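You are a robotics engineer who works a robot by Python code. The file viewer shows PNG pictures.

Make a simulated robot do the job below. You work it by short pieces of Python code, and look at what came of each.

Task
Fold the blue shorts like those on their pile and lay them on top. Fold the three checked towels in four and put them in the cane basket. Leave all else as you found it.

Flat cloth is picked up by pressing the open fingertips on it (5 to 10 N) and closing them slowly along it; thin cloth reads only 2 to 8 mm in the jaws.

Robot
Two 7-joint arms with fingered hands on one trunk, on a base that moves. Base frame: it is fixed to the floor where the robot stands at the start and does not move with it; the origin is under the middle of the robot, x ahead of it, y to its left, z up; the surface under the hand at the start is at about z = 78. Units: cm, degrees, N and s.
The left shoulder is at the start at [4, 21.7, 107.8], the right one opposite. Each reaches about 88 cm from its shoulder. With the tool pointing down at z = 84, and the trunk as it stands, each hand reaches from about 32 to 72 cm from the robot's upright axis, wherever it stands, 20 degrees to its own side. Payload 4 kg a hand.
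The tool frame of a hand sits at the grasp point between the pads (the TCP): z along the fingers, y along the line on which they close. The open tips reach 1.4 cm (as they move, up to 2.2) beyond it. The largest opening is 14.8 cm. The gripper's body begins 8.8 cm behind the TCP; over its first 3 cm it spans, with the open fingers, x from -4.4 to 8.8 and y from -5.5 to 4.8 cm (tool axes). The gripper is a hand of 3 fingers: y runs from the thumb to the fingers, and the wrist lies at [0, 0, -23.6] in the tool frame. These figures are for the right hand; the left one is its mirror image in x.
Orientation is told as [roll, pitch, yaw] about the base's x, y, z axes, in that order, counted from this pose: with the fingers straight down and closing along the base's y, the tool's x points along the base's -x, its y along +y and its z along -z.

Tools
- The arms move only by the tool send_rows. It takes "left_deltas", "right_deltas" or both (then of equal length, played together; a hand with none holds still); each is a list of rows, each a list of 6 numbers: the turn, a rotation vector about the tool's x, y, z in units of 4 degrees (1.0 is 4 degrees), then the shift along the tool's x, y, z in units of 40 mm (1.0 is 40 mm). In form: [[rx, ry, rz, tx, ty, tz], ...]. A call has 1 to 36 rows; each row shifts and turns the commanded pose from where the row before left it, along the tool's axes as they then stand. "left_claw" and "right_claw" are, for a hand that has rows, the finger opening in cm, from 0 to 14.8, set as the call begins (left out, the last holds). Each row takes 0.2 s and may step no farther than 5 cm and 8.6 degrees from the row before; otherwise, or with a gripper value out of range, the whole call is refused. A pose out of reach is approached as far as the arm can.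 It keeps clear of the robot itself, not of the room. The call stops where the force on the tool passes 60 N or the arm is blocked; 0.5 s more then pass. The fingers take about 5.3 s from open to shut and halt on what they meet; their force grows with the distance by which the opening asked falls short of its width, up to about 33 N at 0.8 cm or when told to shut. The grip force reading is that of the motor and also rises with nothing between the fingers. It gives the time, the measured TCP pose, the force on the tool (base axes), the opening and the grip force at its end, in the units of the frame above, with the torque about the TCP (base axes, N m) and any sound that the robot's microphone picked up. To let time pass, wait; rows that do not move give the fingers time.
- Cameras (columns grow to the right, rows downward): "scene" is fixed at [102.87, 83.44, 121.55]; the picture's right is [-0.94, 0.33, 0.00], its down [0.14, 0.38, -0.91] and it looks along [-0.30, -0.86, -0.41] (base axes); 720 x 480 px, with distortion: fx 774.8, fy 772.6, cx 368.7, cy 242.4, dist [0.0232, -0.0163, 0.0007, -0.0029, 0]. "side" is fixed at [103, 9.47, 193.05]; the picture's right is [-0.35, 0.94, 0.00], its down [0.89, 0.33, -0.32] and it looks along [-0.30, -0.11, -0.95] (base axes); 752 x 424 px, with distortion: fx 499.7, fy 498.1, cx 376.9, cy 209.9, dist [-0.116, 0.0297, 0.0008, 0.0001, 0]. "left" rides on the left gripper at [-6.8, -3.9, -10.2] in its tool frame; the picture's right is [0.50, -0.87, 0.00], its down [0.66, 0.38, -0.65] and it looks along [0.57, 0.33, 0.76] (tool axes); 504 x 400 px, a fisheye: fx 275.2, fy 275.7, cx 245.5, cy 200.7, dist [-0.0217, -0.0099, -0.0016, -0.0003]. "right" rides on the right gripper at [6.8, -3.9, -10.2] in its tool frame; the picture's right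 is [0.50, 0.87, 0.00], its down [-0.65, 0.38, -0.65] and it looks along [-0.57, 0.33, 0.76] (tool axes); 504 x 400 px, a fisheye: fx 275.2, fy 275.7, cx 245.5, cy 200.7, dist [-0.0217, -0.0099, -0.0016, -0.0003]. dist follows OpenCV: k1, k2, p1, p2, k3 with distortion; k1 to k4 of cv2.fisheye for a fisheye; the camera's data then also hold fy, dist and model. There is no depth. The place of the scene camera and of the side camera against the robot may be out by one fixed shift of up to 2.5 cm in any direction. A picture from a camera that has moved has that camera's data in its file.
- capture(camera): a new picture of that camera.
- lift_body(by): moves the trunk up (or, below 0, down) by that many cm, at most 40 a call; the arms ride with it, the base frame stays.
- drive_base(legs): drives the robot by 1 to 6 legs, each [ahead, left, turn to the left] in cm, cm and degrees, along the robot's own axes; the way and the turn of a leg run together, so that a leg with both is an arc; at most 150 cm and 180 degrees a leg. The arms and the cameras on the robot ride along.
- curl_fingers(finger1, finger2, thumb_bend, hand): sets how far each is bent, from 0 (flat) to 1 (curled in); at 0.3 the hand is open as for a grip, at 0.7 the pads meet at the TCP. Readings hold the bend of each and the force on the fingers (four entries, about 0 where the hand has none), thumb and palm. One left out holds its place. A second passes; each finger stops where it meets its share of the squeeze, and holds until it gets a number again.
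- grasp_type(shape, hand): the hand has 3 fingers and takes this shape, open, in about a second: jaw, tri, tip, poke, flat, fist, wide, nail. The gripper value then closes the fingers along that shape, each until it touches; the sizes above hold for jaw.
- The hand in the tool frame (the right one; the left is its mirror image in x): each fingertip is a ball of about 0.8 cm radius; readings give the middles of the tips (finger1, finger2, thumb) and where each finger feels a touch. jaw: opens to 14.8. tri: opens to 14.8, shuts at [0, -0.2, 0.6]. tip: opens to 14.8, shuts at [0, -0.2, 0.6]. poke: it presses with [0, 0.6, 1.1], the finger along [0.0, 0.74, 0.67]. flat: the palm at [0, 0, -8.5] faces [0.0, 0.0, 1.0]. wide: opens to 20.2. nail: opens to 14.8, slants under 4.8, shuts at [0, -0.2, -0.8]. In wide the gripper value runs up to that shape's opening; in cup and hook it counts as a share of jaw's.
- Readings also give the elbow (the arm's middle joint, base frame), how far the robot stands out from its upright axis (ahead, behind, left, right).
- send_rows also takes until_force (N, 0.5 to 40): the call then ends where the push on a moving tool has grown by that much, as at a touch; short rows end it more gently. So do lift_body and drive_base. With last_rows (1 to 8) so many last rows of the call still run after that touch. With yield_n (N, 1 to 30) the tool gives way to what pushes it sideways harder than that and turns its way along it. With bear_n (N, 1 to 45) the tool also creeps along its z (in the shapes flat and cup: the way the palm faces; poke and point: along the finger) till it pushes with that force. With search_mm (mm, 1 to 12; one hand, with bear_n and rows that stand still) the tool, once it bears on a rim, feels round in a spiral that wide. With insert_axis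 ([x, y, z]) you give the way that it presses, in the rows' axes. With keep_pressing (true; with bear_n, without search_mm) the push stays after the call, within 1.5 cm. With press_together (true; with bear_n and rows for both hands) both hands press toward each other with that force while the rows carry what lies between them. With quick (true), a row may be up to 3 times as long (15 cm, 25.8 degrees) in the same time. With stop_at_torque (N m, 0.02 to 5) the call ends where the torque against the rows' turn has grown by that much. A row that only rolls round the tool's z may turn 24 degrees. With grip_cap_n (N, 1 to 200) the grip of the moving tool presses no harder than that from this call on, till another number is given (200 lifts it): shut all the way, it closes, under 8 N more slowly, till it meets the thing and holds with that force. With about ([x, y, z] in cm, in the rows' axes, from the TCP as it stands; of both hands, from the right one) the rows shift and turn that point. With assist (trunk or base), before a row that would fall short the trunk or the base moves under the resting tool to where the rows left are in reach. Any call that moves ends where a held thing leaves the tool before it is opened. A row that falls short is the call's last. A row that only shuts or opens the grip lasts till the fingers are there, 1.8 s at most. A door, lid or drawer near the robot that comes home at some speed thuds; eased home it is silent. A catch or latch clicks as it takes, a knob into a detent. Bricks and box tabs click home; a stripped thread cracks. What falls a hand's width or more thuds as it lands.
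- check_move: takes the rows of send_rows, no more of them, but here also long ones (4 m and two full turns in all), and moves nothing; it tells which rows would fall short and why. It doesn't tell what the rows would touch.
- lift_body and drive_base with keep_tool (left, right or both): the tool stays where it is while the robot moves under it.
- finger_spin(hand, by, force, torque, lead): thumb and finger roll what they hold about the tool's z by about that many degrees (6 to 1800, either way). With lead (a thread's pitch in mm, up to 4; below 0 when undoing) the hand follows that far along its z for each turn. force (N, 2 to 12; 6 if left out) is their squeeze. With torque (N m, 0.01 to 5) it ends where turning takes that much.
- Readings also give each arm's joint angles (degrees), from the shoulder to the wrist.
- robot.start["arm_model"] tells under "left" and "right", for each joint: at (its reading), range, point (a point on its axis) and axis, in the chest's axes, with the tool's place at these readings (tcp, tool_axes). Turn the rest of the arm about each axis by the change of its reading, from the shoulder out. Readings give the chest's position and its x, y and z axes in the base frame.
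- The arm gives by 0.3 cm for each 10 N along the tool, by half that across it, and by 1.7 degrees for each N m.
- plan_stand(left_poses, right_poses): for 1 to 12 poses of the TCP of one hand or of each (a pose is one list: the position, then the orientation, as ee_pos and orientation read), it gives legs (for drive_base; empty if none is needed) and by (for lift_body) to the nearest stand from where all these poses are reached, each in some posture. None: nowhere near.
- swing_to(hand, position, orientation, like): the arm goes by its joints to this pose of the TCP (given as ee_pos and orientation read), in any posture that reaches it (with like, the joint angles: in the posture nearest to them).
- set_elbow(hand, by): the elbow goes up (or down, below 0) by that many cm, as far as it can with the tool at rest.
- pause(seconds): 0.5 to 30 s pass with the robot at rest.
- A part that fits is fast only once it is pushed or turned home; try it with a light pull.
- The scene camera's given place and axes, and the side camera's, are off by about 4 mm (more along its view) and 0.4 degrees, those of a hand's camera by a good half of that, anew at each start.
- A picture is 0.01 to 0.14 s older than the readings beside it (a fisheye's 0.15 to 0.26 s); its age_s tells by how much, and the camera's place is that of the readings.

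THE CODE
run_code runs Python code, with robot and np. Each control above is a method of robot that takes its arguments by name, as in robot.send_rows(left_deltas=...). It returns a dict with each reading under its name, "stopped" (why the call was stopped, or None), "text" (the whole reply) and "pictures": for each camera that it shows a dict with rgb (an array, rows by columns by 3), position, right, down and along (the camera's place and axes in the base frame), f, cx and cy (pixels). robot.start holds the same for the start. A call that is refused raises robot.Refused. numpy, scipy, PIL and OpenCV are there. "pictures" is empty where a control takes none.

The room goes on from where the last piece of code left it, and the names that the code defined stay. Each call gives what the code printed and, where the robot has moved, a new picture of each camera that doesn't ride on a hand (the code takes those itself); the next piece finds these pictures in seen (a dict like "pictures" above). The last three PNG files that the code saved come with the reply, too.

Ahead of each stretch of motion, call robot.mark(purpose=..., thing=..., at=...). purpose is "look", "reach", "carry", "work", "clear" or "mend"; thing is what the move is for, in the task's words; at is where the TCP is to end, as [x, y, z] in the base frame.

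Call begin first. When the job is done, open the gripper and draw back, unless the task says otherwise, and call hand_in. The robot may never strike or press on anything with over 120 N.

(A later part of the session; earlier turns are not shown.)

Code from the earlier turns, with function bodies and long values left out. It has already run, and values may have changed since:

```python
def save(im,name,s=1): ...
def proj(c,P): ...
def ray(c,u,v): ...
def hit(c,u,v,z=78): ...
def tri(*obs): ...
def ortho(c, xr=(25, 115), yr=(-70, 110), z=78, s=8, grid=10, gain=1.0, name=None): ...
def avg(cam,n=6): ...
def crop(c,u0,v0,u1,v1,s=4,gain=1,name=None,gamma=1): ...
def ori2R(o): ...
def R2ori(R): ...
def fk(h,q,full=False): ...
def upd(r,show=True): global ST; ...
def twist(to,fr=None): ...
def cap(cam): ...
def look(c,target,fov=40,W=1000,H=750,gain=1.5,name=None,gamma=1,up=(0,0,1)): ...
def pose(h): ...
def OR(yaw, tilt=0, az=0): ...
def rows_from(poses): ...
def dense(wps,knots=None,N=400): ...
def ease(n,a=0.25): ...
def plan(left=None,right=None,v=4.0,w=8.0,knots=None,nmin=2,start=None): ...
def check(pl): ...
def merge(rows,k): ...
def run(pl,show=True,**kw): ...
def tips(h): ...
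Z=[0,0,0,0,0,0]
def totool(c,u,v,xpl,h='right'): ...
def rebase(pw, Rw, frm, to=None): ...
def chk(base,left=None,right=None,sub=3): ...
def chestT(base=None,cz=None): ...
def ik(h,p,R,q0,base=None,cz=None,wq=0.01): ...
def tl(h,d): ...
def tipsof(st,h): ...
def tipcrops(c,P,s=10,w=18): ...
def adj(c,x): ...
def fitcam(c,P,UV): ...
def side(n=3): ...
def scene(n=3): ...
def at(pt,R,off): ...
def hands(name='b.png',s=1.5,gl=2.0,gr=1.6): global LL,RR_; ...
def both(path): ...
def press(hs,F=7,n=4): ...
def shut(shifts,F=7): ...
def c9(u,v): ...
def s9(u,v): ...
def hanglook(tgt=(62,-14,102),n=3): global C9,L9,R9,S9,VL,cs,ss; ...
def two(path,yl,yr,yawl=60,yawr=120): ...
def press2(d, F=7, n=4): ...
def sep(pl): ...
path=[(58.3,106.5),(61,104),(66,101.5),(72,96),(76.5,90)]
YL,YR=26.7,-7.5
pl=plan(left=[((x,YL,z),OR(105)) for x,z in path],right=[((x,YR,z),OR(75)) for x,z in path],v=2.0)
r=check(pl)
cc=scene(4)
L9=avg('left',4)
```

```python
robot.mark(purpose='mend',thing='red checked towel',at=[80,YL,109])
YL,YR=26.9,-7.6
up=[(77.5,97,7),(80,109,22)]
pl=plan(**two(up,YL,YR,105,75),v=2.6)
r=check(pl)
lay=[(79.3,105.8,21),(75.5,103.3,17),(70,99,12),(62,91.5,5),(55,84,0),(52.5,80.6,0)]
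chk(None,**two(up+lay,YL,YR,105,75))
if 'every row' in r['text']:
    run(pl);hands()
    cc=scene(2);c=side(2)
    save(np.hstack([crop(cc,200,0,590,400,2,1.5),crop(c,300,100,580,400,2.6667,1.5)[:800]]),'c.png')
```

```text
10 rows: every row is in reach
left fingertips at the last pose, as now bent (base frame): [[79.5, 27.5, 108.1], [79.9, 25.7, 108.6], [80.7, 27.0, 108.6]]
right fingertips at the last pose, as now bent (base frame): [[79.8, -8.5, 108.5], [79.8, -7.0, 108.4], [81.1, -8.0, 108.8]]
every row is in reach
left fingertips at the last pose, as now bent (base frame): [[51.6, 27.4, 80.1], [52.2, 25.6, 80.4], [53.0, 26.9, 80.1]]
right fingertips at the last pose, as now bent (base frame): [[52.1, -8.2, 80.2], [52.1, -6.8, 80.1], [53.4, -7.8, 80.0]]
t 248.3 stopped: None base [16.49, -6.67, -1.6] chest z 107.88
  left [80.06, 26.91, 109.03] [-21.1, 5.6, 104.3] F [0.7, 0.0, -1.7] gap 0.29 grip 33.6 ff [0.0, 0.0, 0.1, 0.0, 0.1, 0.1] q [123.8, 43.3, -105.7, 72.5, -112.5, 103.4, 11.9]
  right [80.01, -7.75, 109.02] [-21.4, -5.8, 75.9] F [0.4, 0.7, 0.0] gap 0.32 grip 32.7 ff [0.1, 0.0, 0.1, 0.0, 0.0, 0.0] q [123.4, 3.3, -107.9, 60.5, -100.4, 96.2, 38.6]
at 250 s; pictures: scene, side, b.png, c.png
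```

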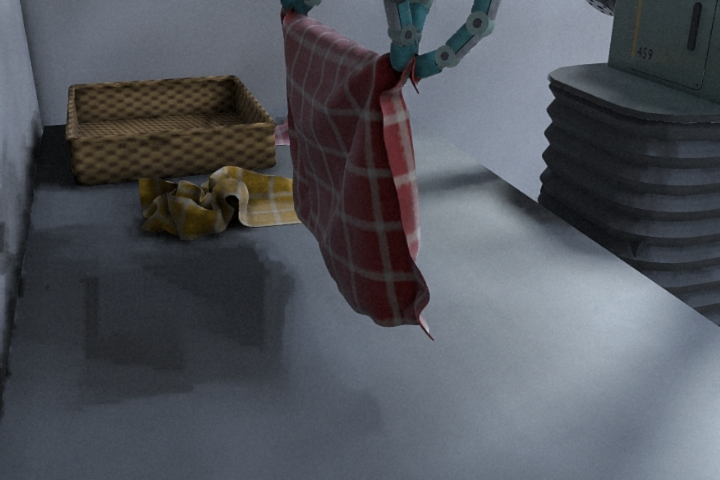

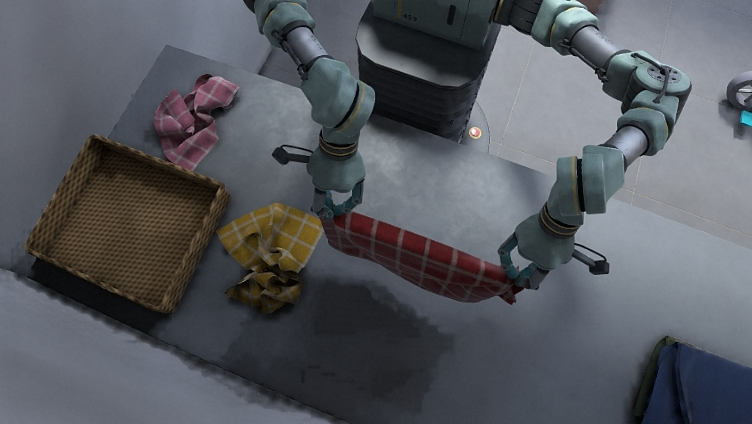

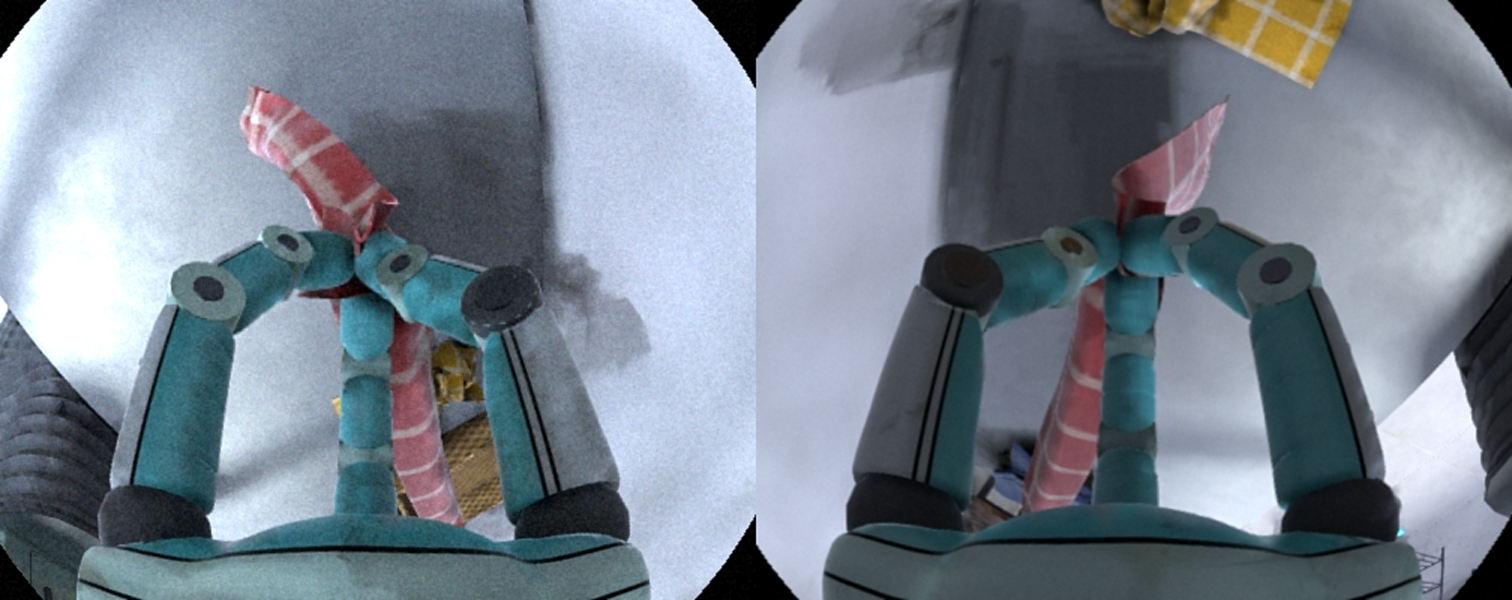

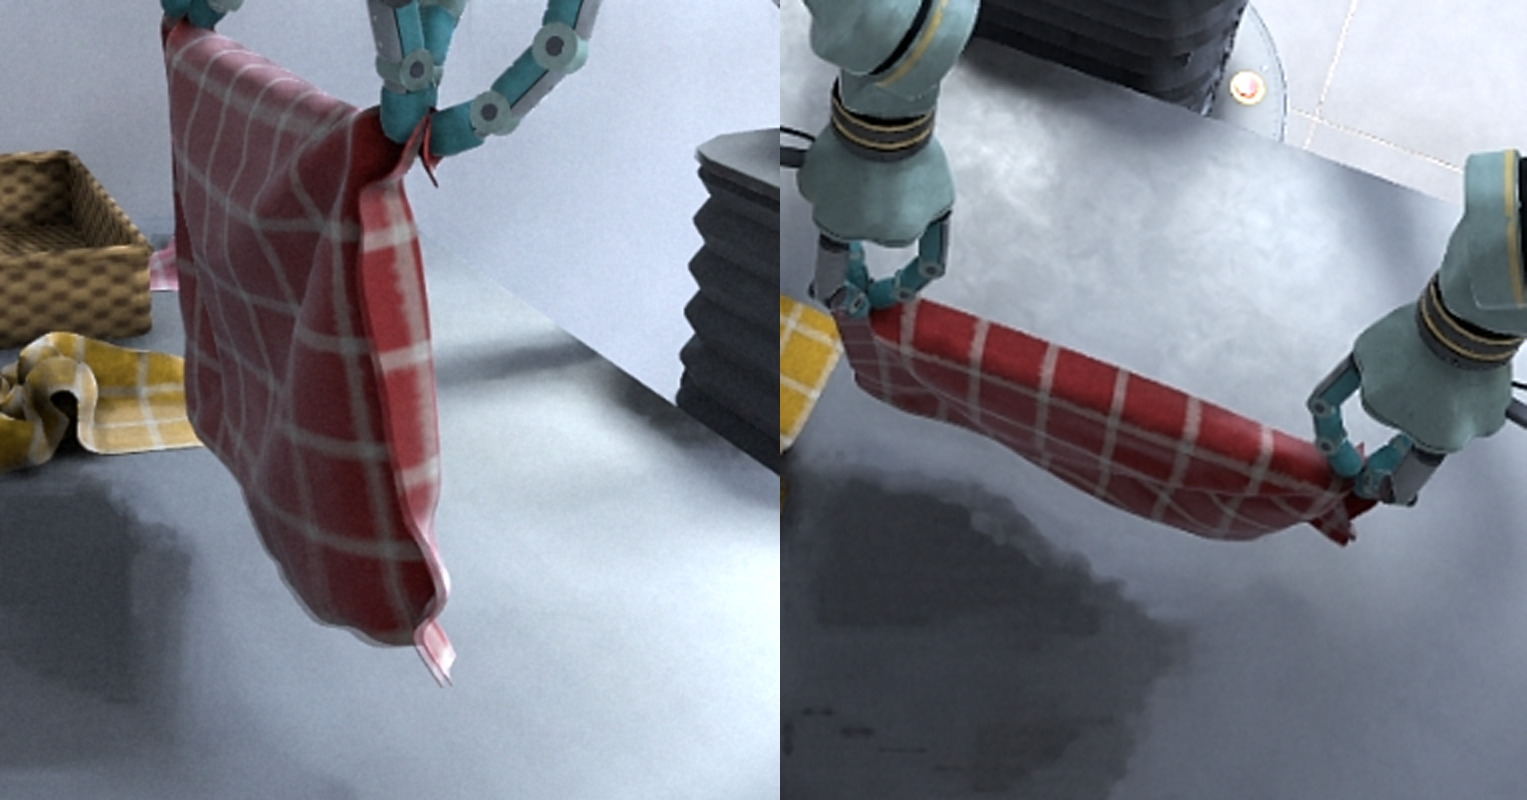

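```python
cc=scene(2);c=side(2);L9=avg('left',2);R9=avg('right',2)
save(crop(cc,340,230,460,360,7,1.6),'c.png')
save(crop(L9,130,30,290,170,6,1.8),'b.png')
save(crop(c,460,250,540,320,10,1.6),'a.png')
```

```text
at 251 s; pictures: c.png, b.png, a.png
```

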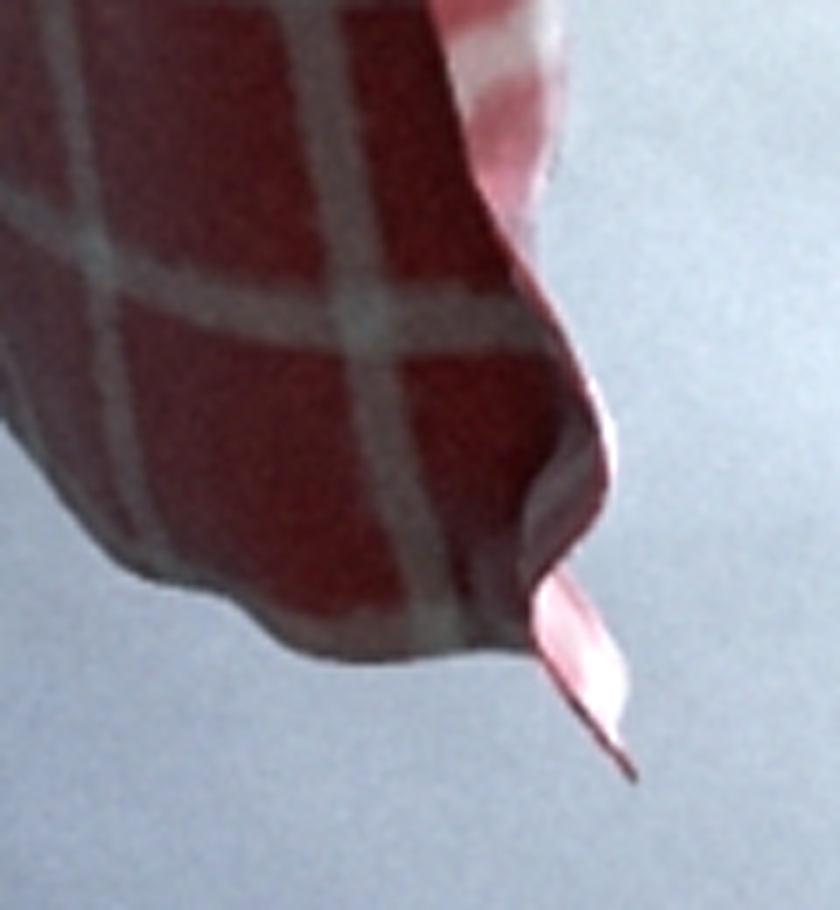

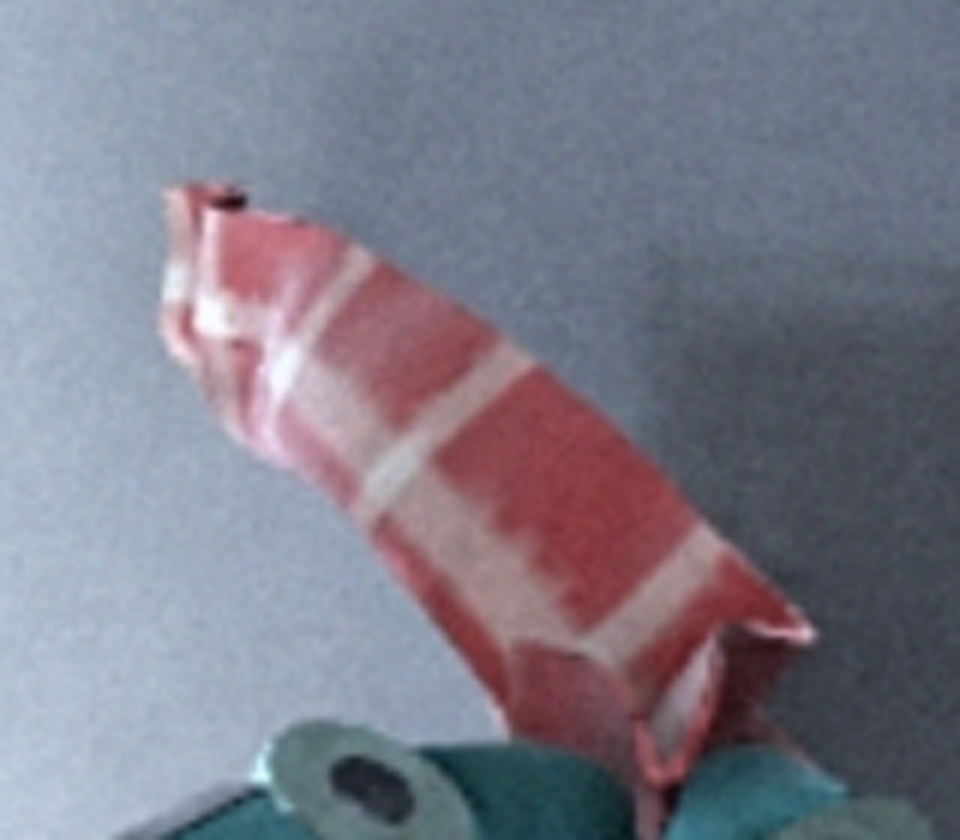

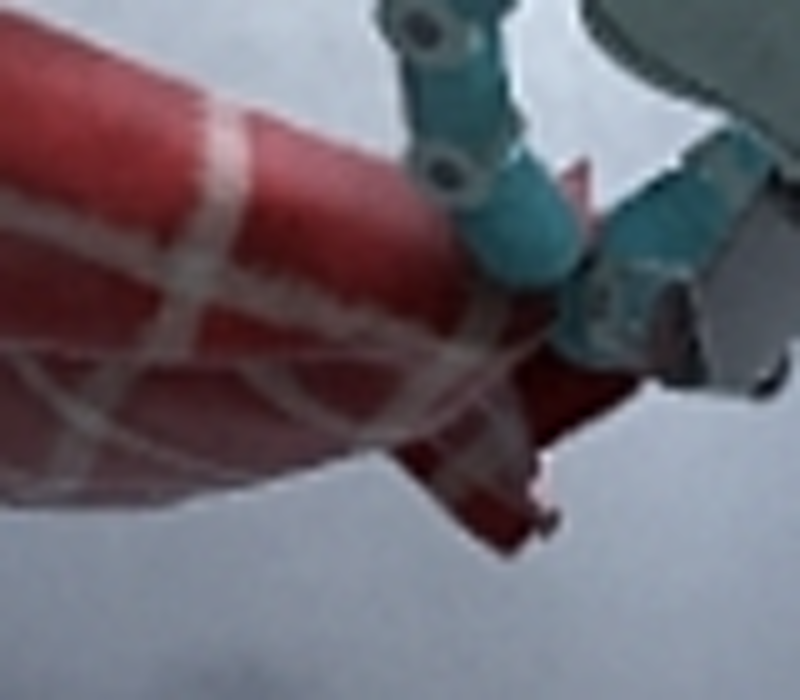

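```python
robot.mark(purpose='work',thing='red checked towel (lay flat)',at=[52.5,YL,81.6])
lay=[(79.0,105.6,21),(75,103.3,17),(69.5,99.3,12),(61.5,91.7,5),(54.5,84.3,0),(52.3,81.6,0)]
pl=plan(**two(lay,YL,YR,105,75),v=2.4)
r=check(pl)
if 'every row' in r['text']:
    run(pl);hands()
    cc=scene(2);c=side(2)
    ortho(c,(44,86),(-20,42),78.3,17,5,1.3,'a.png')
    save(crop(cc,280,120,720,440,2.6,1.4),'c.png')
```

```text
22 rows: every row is in reach
left fingertips at the last pose, as now bent (base frame): [[51.5, 27.5, 81.0], [52.0, 25.7, 81.3], [52.8, 27.1, 80.9]]
right fingertips at the last pose, as now bent (base frame): [[51.9, -8.2, 81.3], [51.8, -6.8, 81.2], [53.1, -7.8, 81.1]]
t 256.0 stopped: None base [16.49, -6.67, -1.6] chest z 107.71
  left [52.27, 26.95, 81.57] [0.0, -0.1, 105.0] F [0.7, -0.3, 0.4] gap 0.29 grip 32.9 ff [0.0, 0.0, 0.0, 0.0, 0.0, 0.0] q [107.9, 72.5, -116.7, 132.1, -121.4, 95.0, 46.5]
  right [52.15, -7.54, 81.66] [0.1, 0.1, 75.0] F [0.1, -0.2, 0.3] gap 0.32 grip 33.1 ff [0.1, 0.0, 0.0, 0.1, 0.0, 0.0] q [101.9, 12.1, -107.8, 121.4, -112.2, 84.2, 96.4]
at 256 s; pictures: scene, side, b.png, a.png, c.png
```

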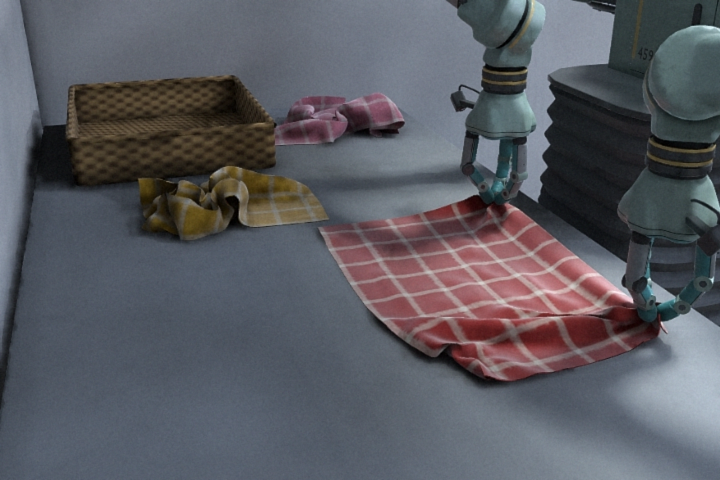

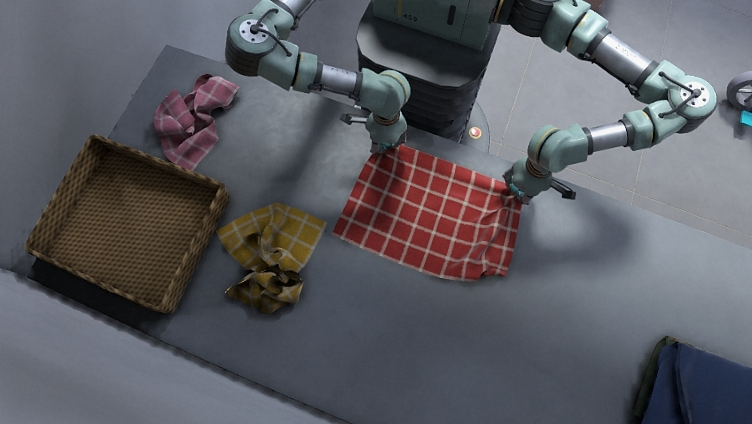

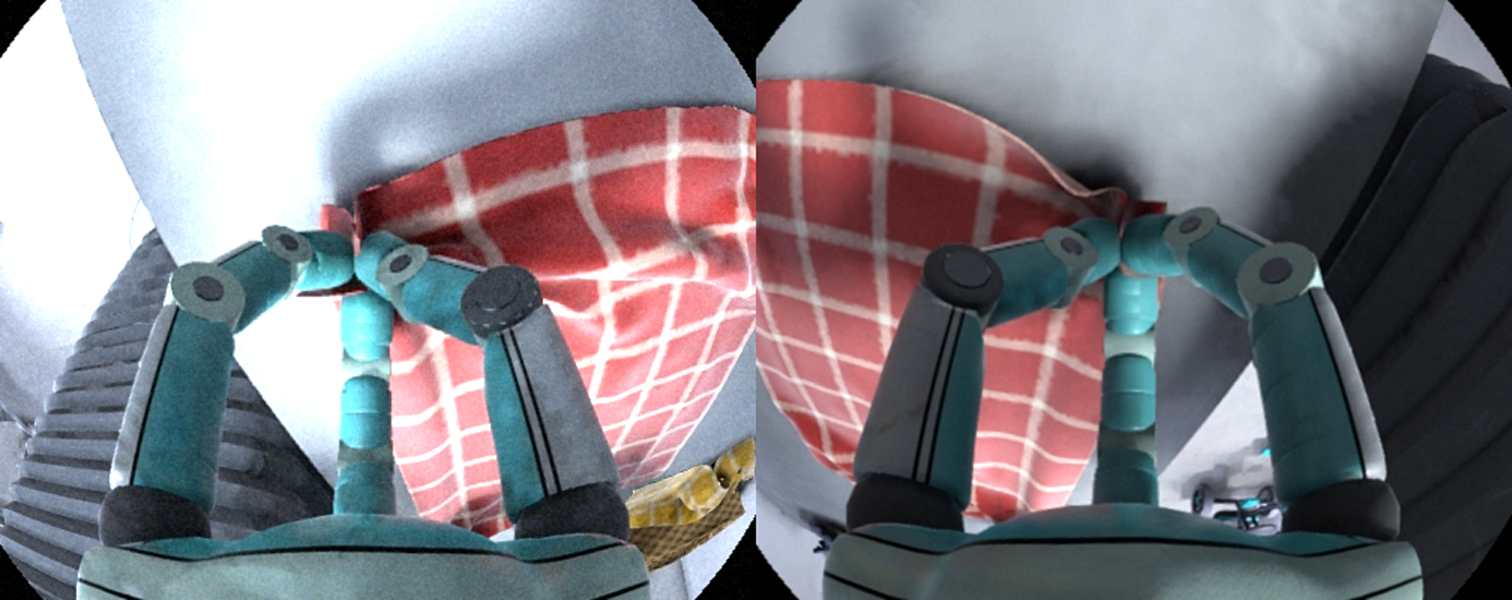

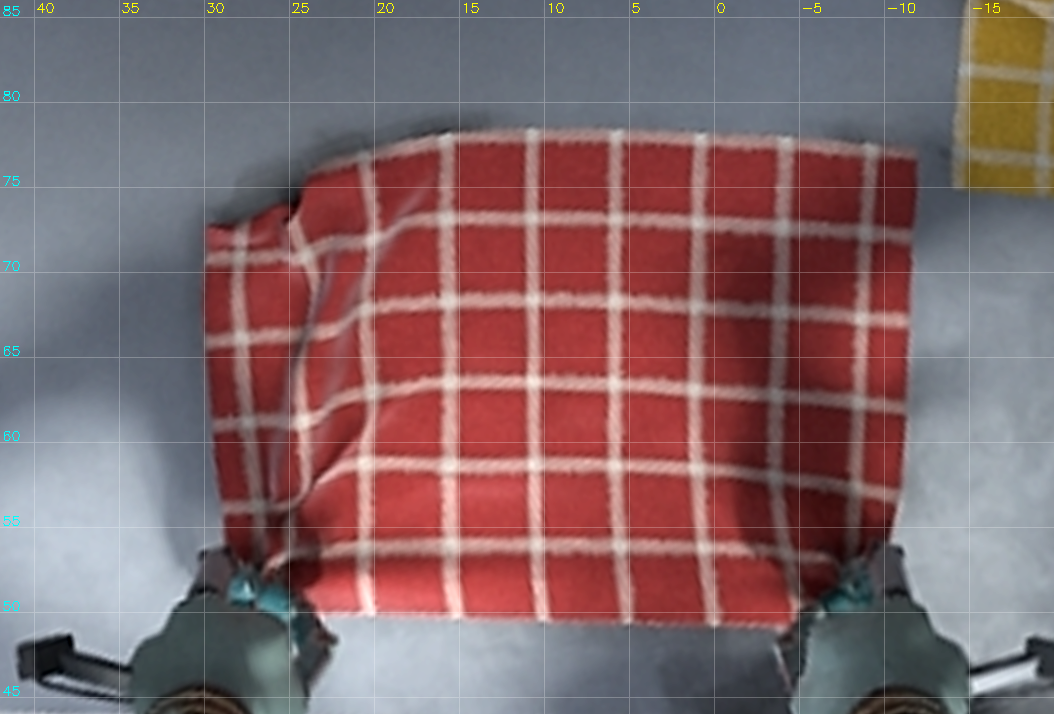

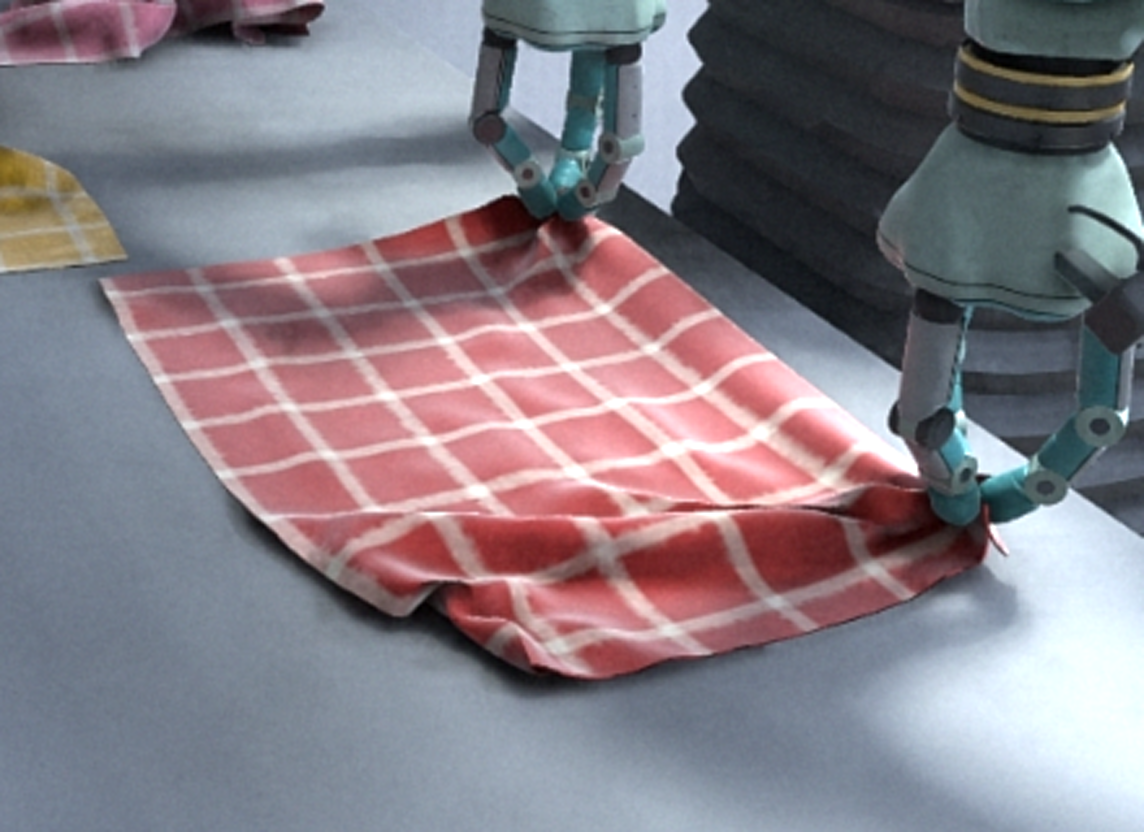

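```python
robot.mark(purpose='clear',thing='red checked towel',at=[52.1,29,79.6])
def spread(shifts,gap=5.6,F=4):
    n=int(np.ceil(gap/2.8/0.2));kw={}
    for h,s in shifts.items():
        kw[h+'_deltas']=[tl(h,np.array(s,float)/n)]*n+[Z];kw[h+'_claw']=gap
    return upd(robot.send_rows(bear_n=F,**kw))
press2({'left':(0,0.2),'right':(0,0)},F=4,n=3)
spread({'left':(0.3,2.0,0),'right':(-0.3,-0.8,0)})
hands()
cc=scene(2);c=side(2)
ortho(c,(44,86),(-20,42),78.3,17,5,1.3,'a.png')
save(crop(cc,280,120,720,440,2.6,1.4),'c.png')
```

```text
t 257.8 stopped: None base [16.49, -6.67, -1.6] chest z 107.71
  left [52.26, 27.11, 79.65] [0.0, -0.1, 105.0] F [0.1, -0.5, 1.9] gap 0.29 grip 33.1 ff [0.0, 0.1, 0.1, 0.1, 0.1, 0.0] q [104.8, 72.4, -117.3, 131.5, -123.2, 92.2, 47.7]
  right [52.18, -7.52, 79.95] [0.1, 0.1, 74.9] F [-0.4, 0.5, 0.0] gap 0.34 grip 33.5 ff [0.0, 0.0, 0.0, 0.0, 0.0, 0.0] q [100.0, 11.7, -109.3, 120.9, -114.4, 83.3, 97.4]
t 258.8 stopped: None base [16.49, -6.67, -1.6] chest z 107.71
  left [52.29, 27.1, 79.63] [0.0, -0.1, 105.0] F [-0.6, 0.2, 4.0] gap 0.29 grip 32.9 ff [0.0, 0.0, 0.1, 0.1, 0.0, 0.0] q [104.7, 72.2, -117.3, 131.4, -123.2, 92.1, 47.7]
  right [52.18, -7.56, 79.67] [0.0, 0.1, 75.0] F [-0.4, 0.5, 2.0] gap 0.34 grip 32.7 ff [0.1, 0.1, 0.0, 0.1, 0.0, 0.1] q [99.7, 11.7, -109.5, 120.9, -114.8, 83.2, 97.5]
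t 261.7 stopped: None base [16.49, -6.67, -1.6] chest z 107.71
  left [52.62, 29.09, 79.58] [0.0, 0.0, 104.9] F [0.4, -1.0, 6.0] gap 5.87 grip 0.1 ff [0.0, 0.1, 0.1, 0.0, 0.0, 0.0] q [105.2, 74.8, -117.6, 129.0, -122.9, 92.6, 42.4]
  right [51.86, -8.34, 79.55] [0.1, 0.1, 74.9] F [-0.1, 0.6, 5.1] gap 5.69 grip 0.0 ff [0.0, 0.0, 0.0, 0.0, 0.0, 0.0] q [99.6, 12.8, -109.8, 122.2, -115.3, 83.1, 97.9]
at 262 s; pictures: scene, side, b.png, a.png, c.png
```

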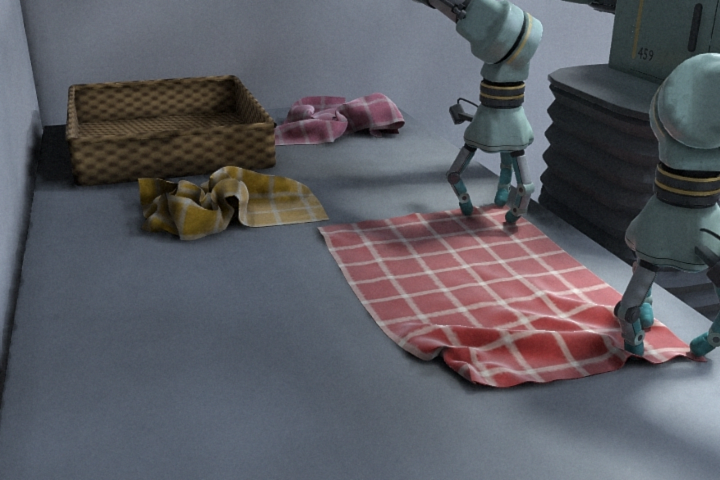

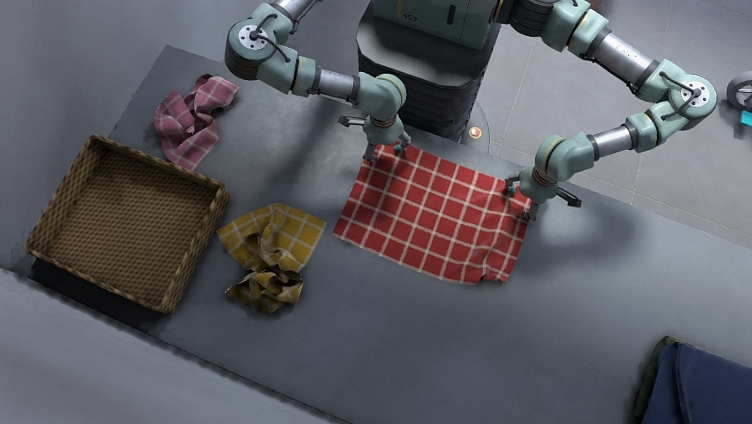

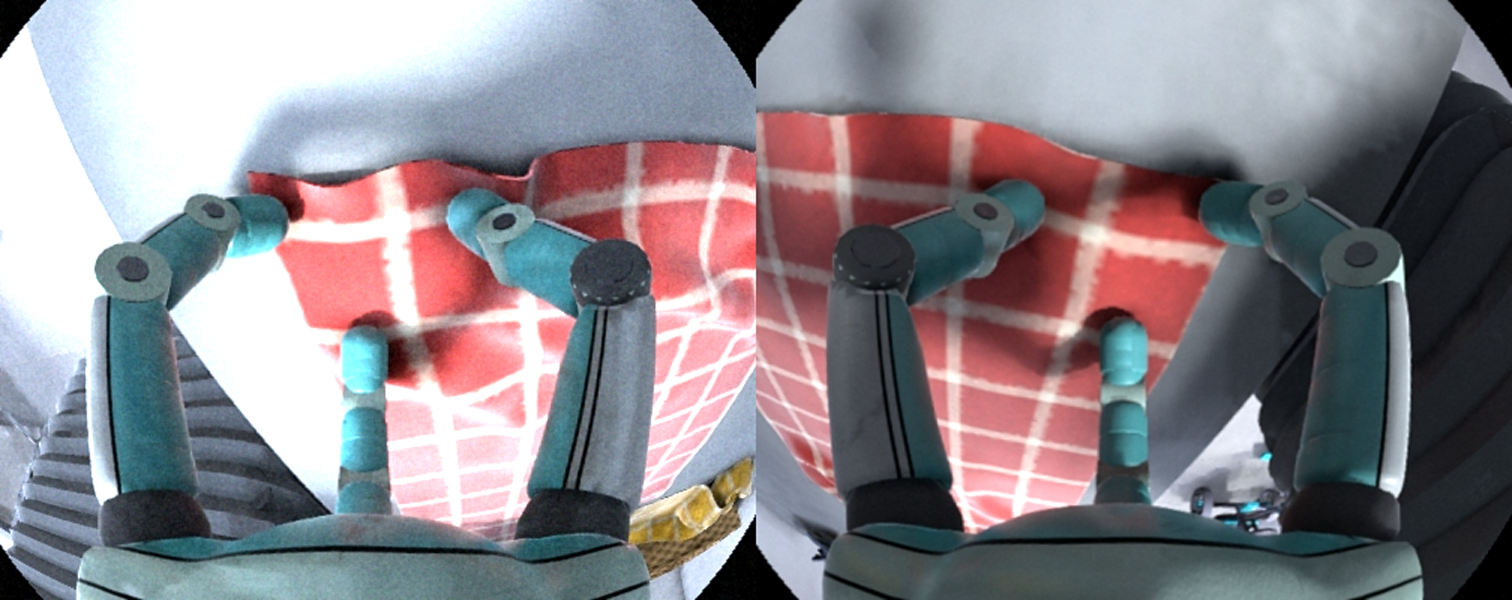

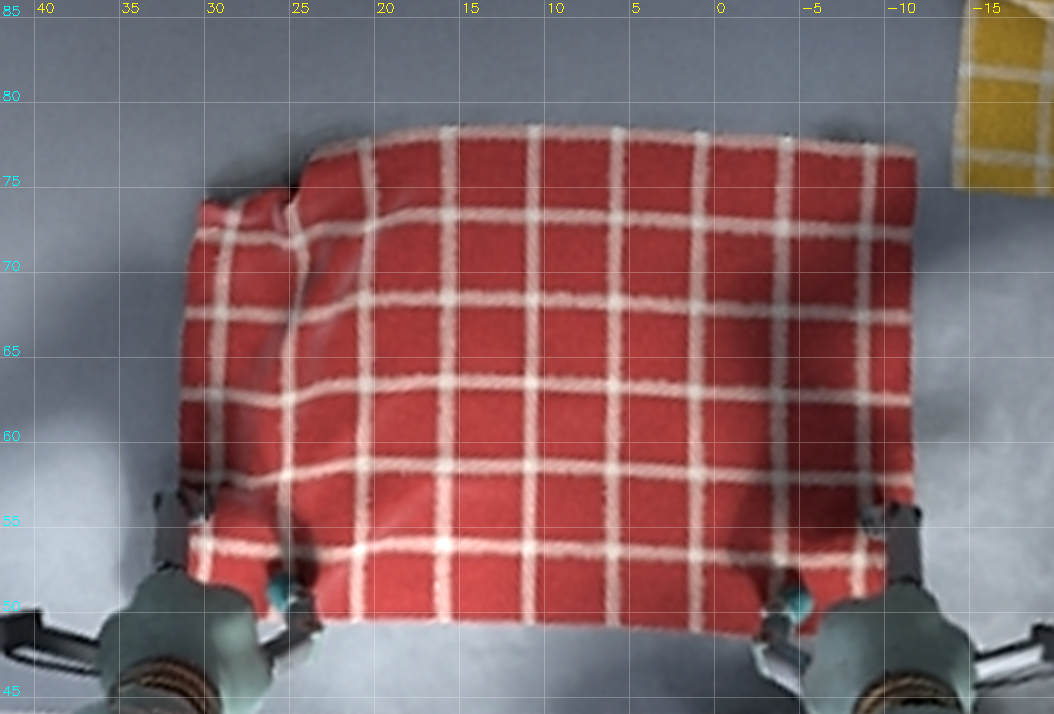

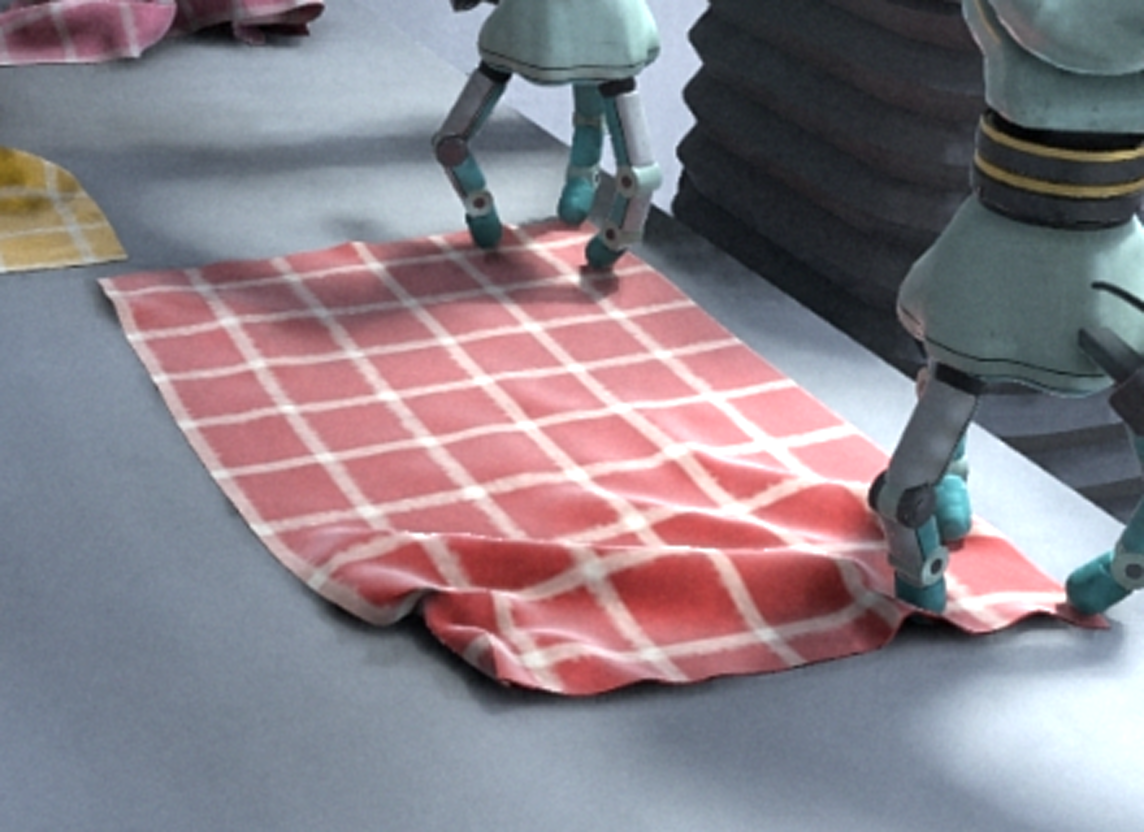

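```python
robot.mark(purpose='reach',thing='middle of the short edges of the red towel',at=[62.9,31.3,79.6])
pl=plan(left=[((52.8,29.2,82.0),OR(104)),((58,30.5,83.6),OR(82)),((62.9,31.3,81.8),OR(60))],right=[((52.1,-8.4,82.0),OR(76)),((57.5,-10,83.6),OR(98)),((62.9,-11.7,81.8),OR(120))],knots=[0,1,2.5,4])
r=check(pl)
if 'every row' in r['text']:
    run(pl,left_claw=6.1,right_claw=6.1);hands()
    print(tips('left'),tips('right'))
    save(np.hstack([ortho(LL,(46,82),(18,38),78.3,24,2,1.8),ortho(RR_,(46,82),(-18,2),78.3,24,2,1.5)]),'a.png')
```

```text
9 rows: every row is in reach
left fingertips at the last pose, as now bent (base frame): [[62.9, 35.1, 80.9], [59.7, 29.6, 80.9], [66.2, 29.5, 80.9]]
right fingertips at the last pose, as now bent (base frame): [[62.9, -15.3, 81.0], [59.8, -10.0, 81.0], [66.2, -9.9, 81.0]]
t 264.5 stopped: None base [16.49, -6.67, -1.6] chest z 107.76
  left [62.85, 31.43, 81.58] [-0.1, -0.2, 60.1] F [-0.1, 0.0, 0.4] gap 6.1 grip 0.0 ff [0.1, 0.1, 0.0, 0.0, 0.1, 0.0] q [108.3, 64.4, -119.3, 106.3, -113.0, 90.0, -15.6]
  right [62.92, -11.78, 81.56] [0.0, 0.1, 119.9] F [-0.6, 0.5, 0.5] gap 6.16 grip 0.0 ff [0.1, 0.0, 0.0, 0.0, 0.0, 0.0] q [104.5, 16.8, -114.6, 103.4, -103.3, 79.7, 27.9]
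[[62.83 35.2  80.98]
 [59.41 29.41 80.97]
 [66.19 29.6  81.01]] [[ 62.91 -15.63  80.99]
 [ 59.55  -9.77  80.95]
 [ 66.28  -9.87  80.97]]
at 265 s; pictures: scene, side, b.png, a.png
```

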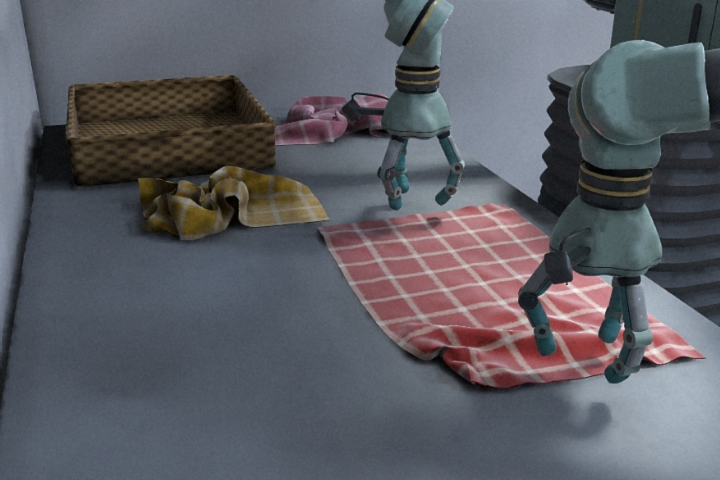

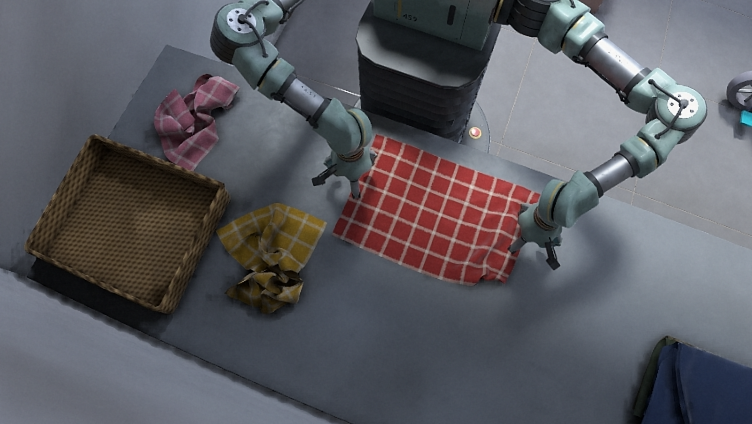

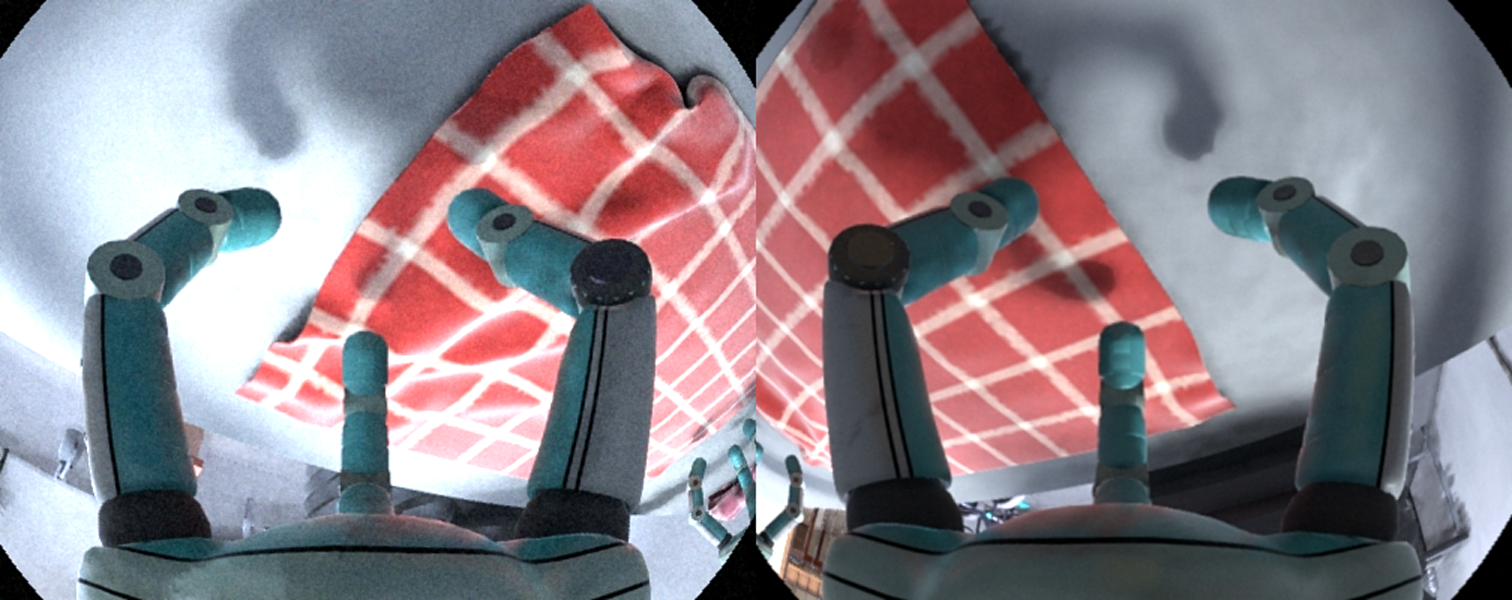

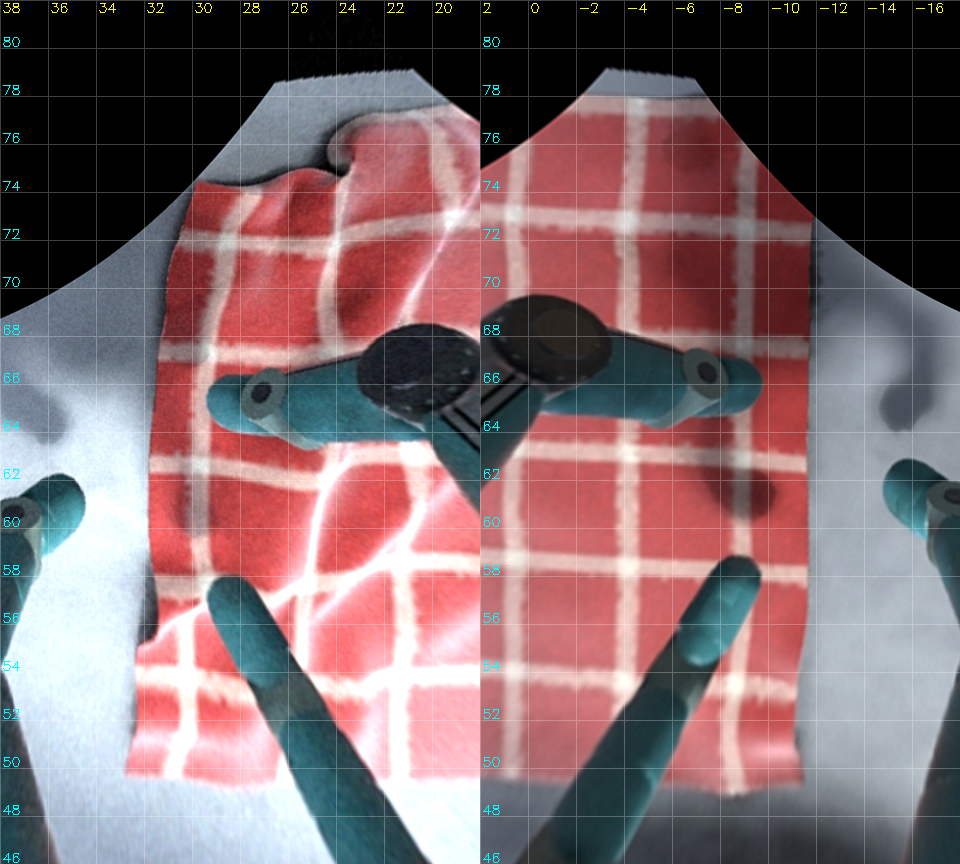

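```python
press2({'left':(0.15,0.4),'right':(0.3,0.0)},F=8)
shut({'left':(0,-1.1,0),'right':(0,1.3,0)},F=8)
hands()
cc=scene(2);c=side(2)
ortho(c,(44,86),(-20,42),78.3,17,5,1.3,'a.png')
save(crop(cc,280,120,720,440,2.6,1.4),'c.png')
```

```text
t 266.6 stopped: None base [16.49, -6.67, -1.6] chest z 107.77
  left [62.98, 31.7, 79.54] [0.0, 0.3, 60.1] F [-1.2, -0.5, 8.9] gap 6.12 grip 0.1 ff [0.1, 0.0, 0.0, 0.1, 0.1, 0.1] q [104.9, 64.0, -119.0, 104.4, -112.6, 87.1, -15.7]
  right [63.23, -11.68, 79.54] [-0.2, -0.2, 119.9] F [-0.5, 0.2, 8.5] gap 6.01 grip 0.1 ff [0.0, 0.0, 0.1, 0.0, 0.0, 0.0] q [102.0, 16.3, -115.4, 101.8, -104.7, 78.1, 28.1]
t 269.8 stopped: None base [16.49, -6.67, -1.6] chest z 107.76
  left [63.09, 30.62, 79.54] [-0.3, -0.2, 60.1] F [0.2, 0.7, 6.8] gap 0.14 grip 33.2 ff [1.2, 0.0, 0.1, 0.1, 0.0, 0.0] q [104.6, 63.2, -118.6, 105.8, -113.5, 86.8, -13.1]
  right [63.32, -10.44, 79.61] [-0.1, 0.2, 119.8] F [0.0, -1.4, 8.0] gap 0.0 grip 32.4 ff [0.0, 0.0, 0.0, 0.1, 0.0, 0.0] q [101.9, 14.3, -115.0, 100.6, -104.6, 78.7, 28.7]
left [[-0.69, 0.31, 0.6], [0.61, 0.4, 0.51], [0.04, -0.97, 0.56]]
right [[0.51, 0.22, 0.76], [-0.99, 0.47, 0.61], [0.03, -0.54, 0.53]]
at 270 s; pictures: scene, side, b.png, a.png, c.png
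```

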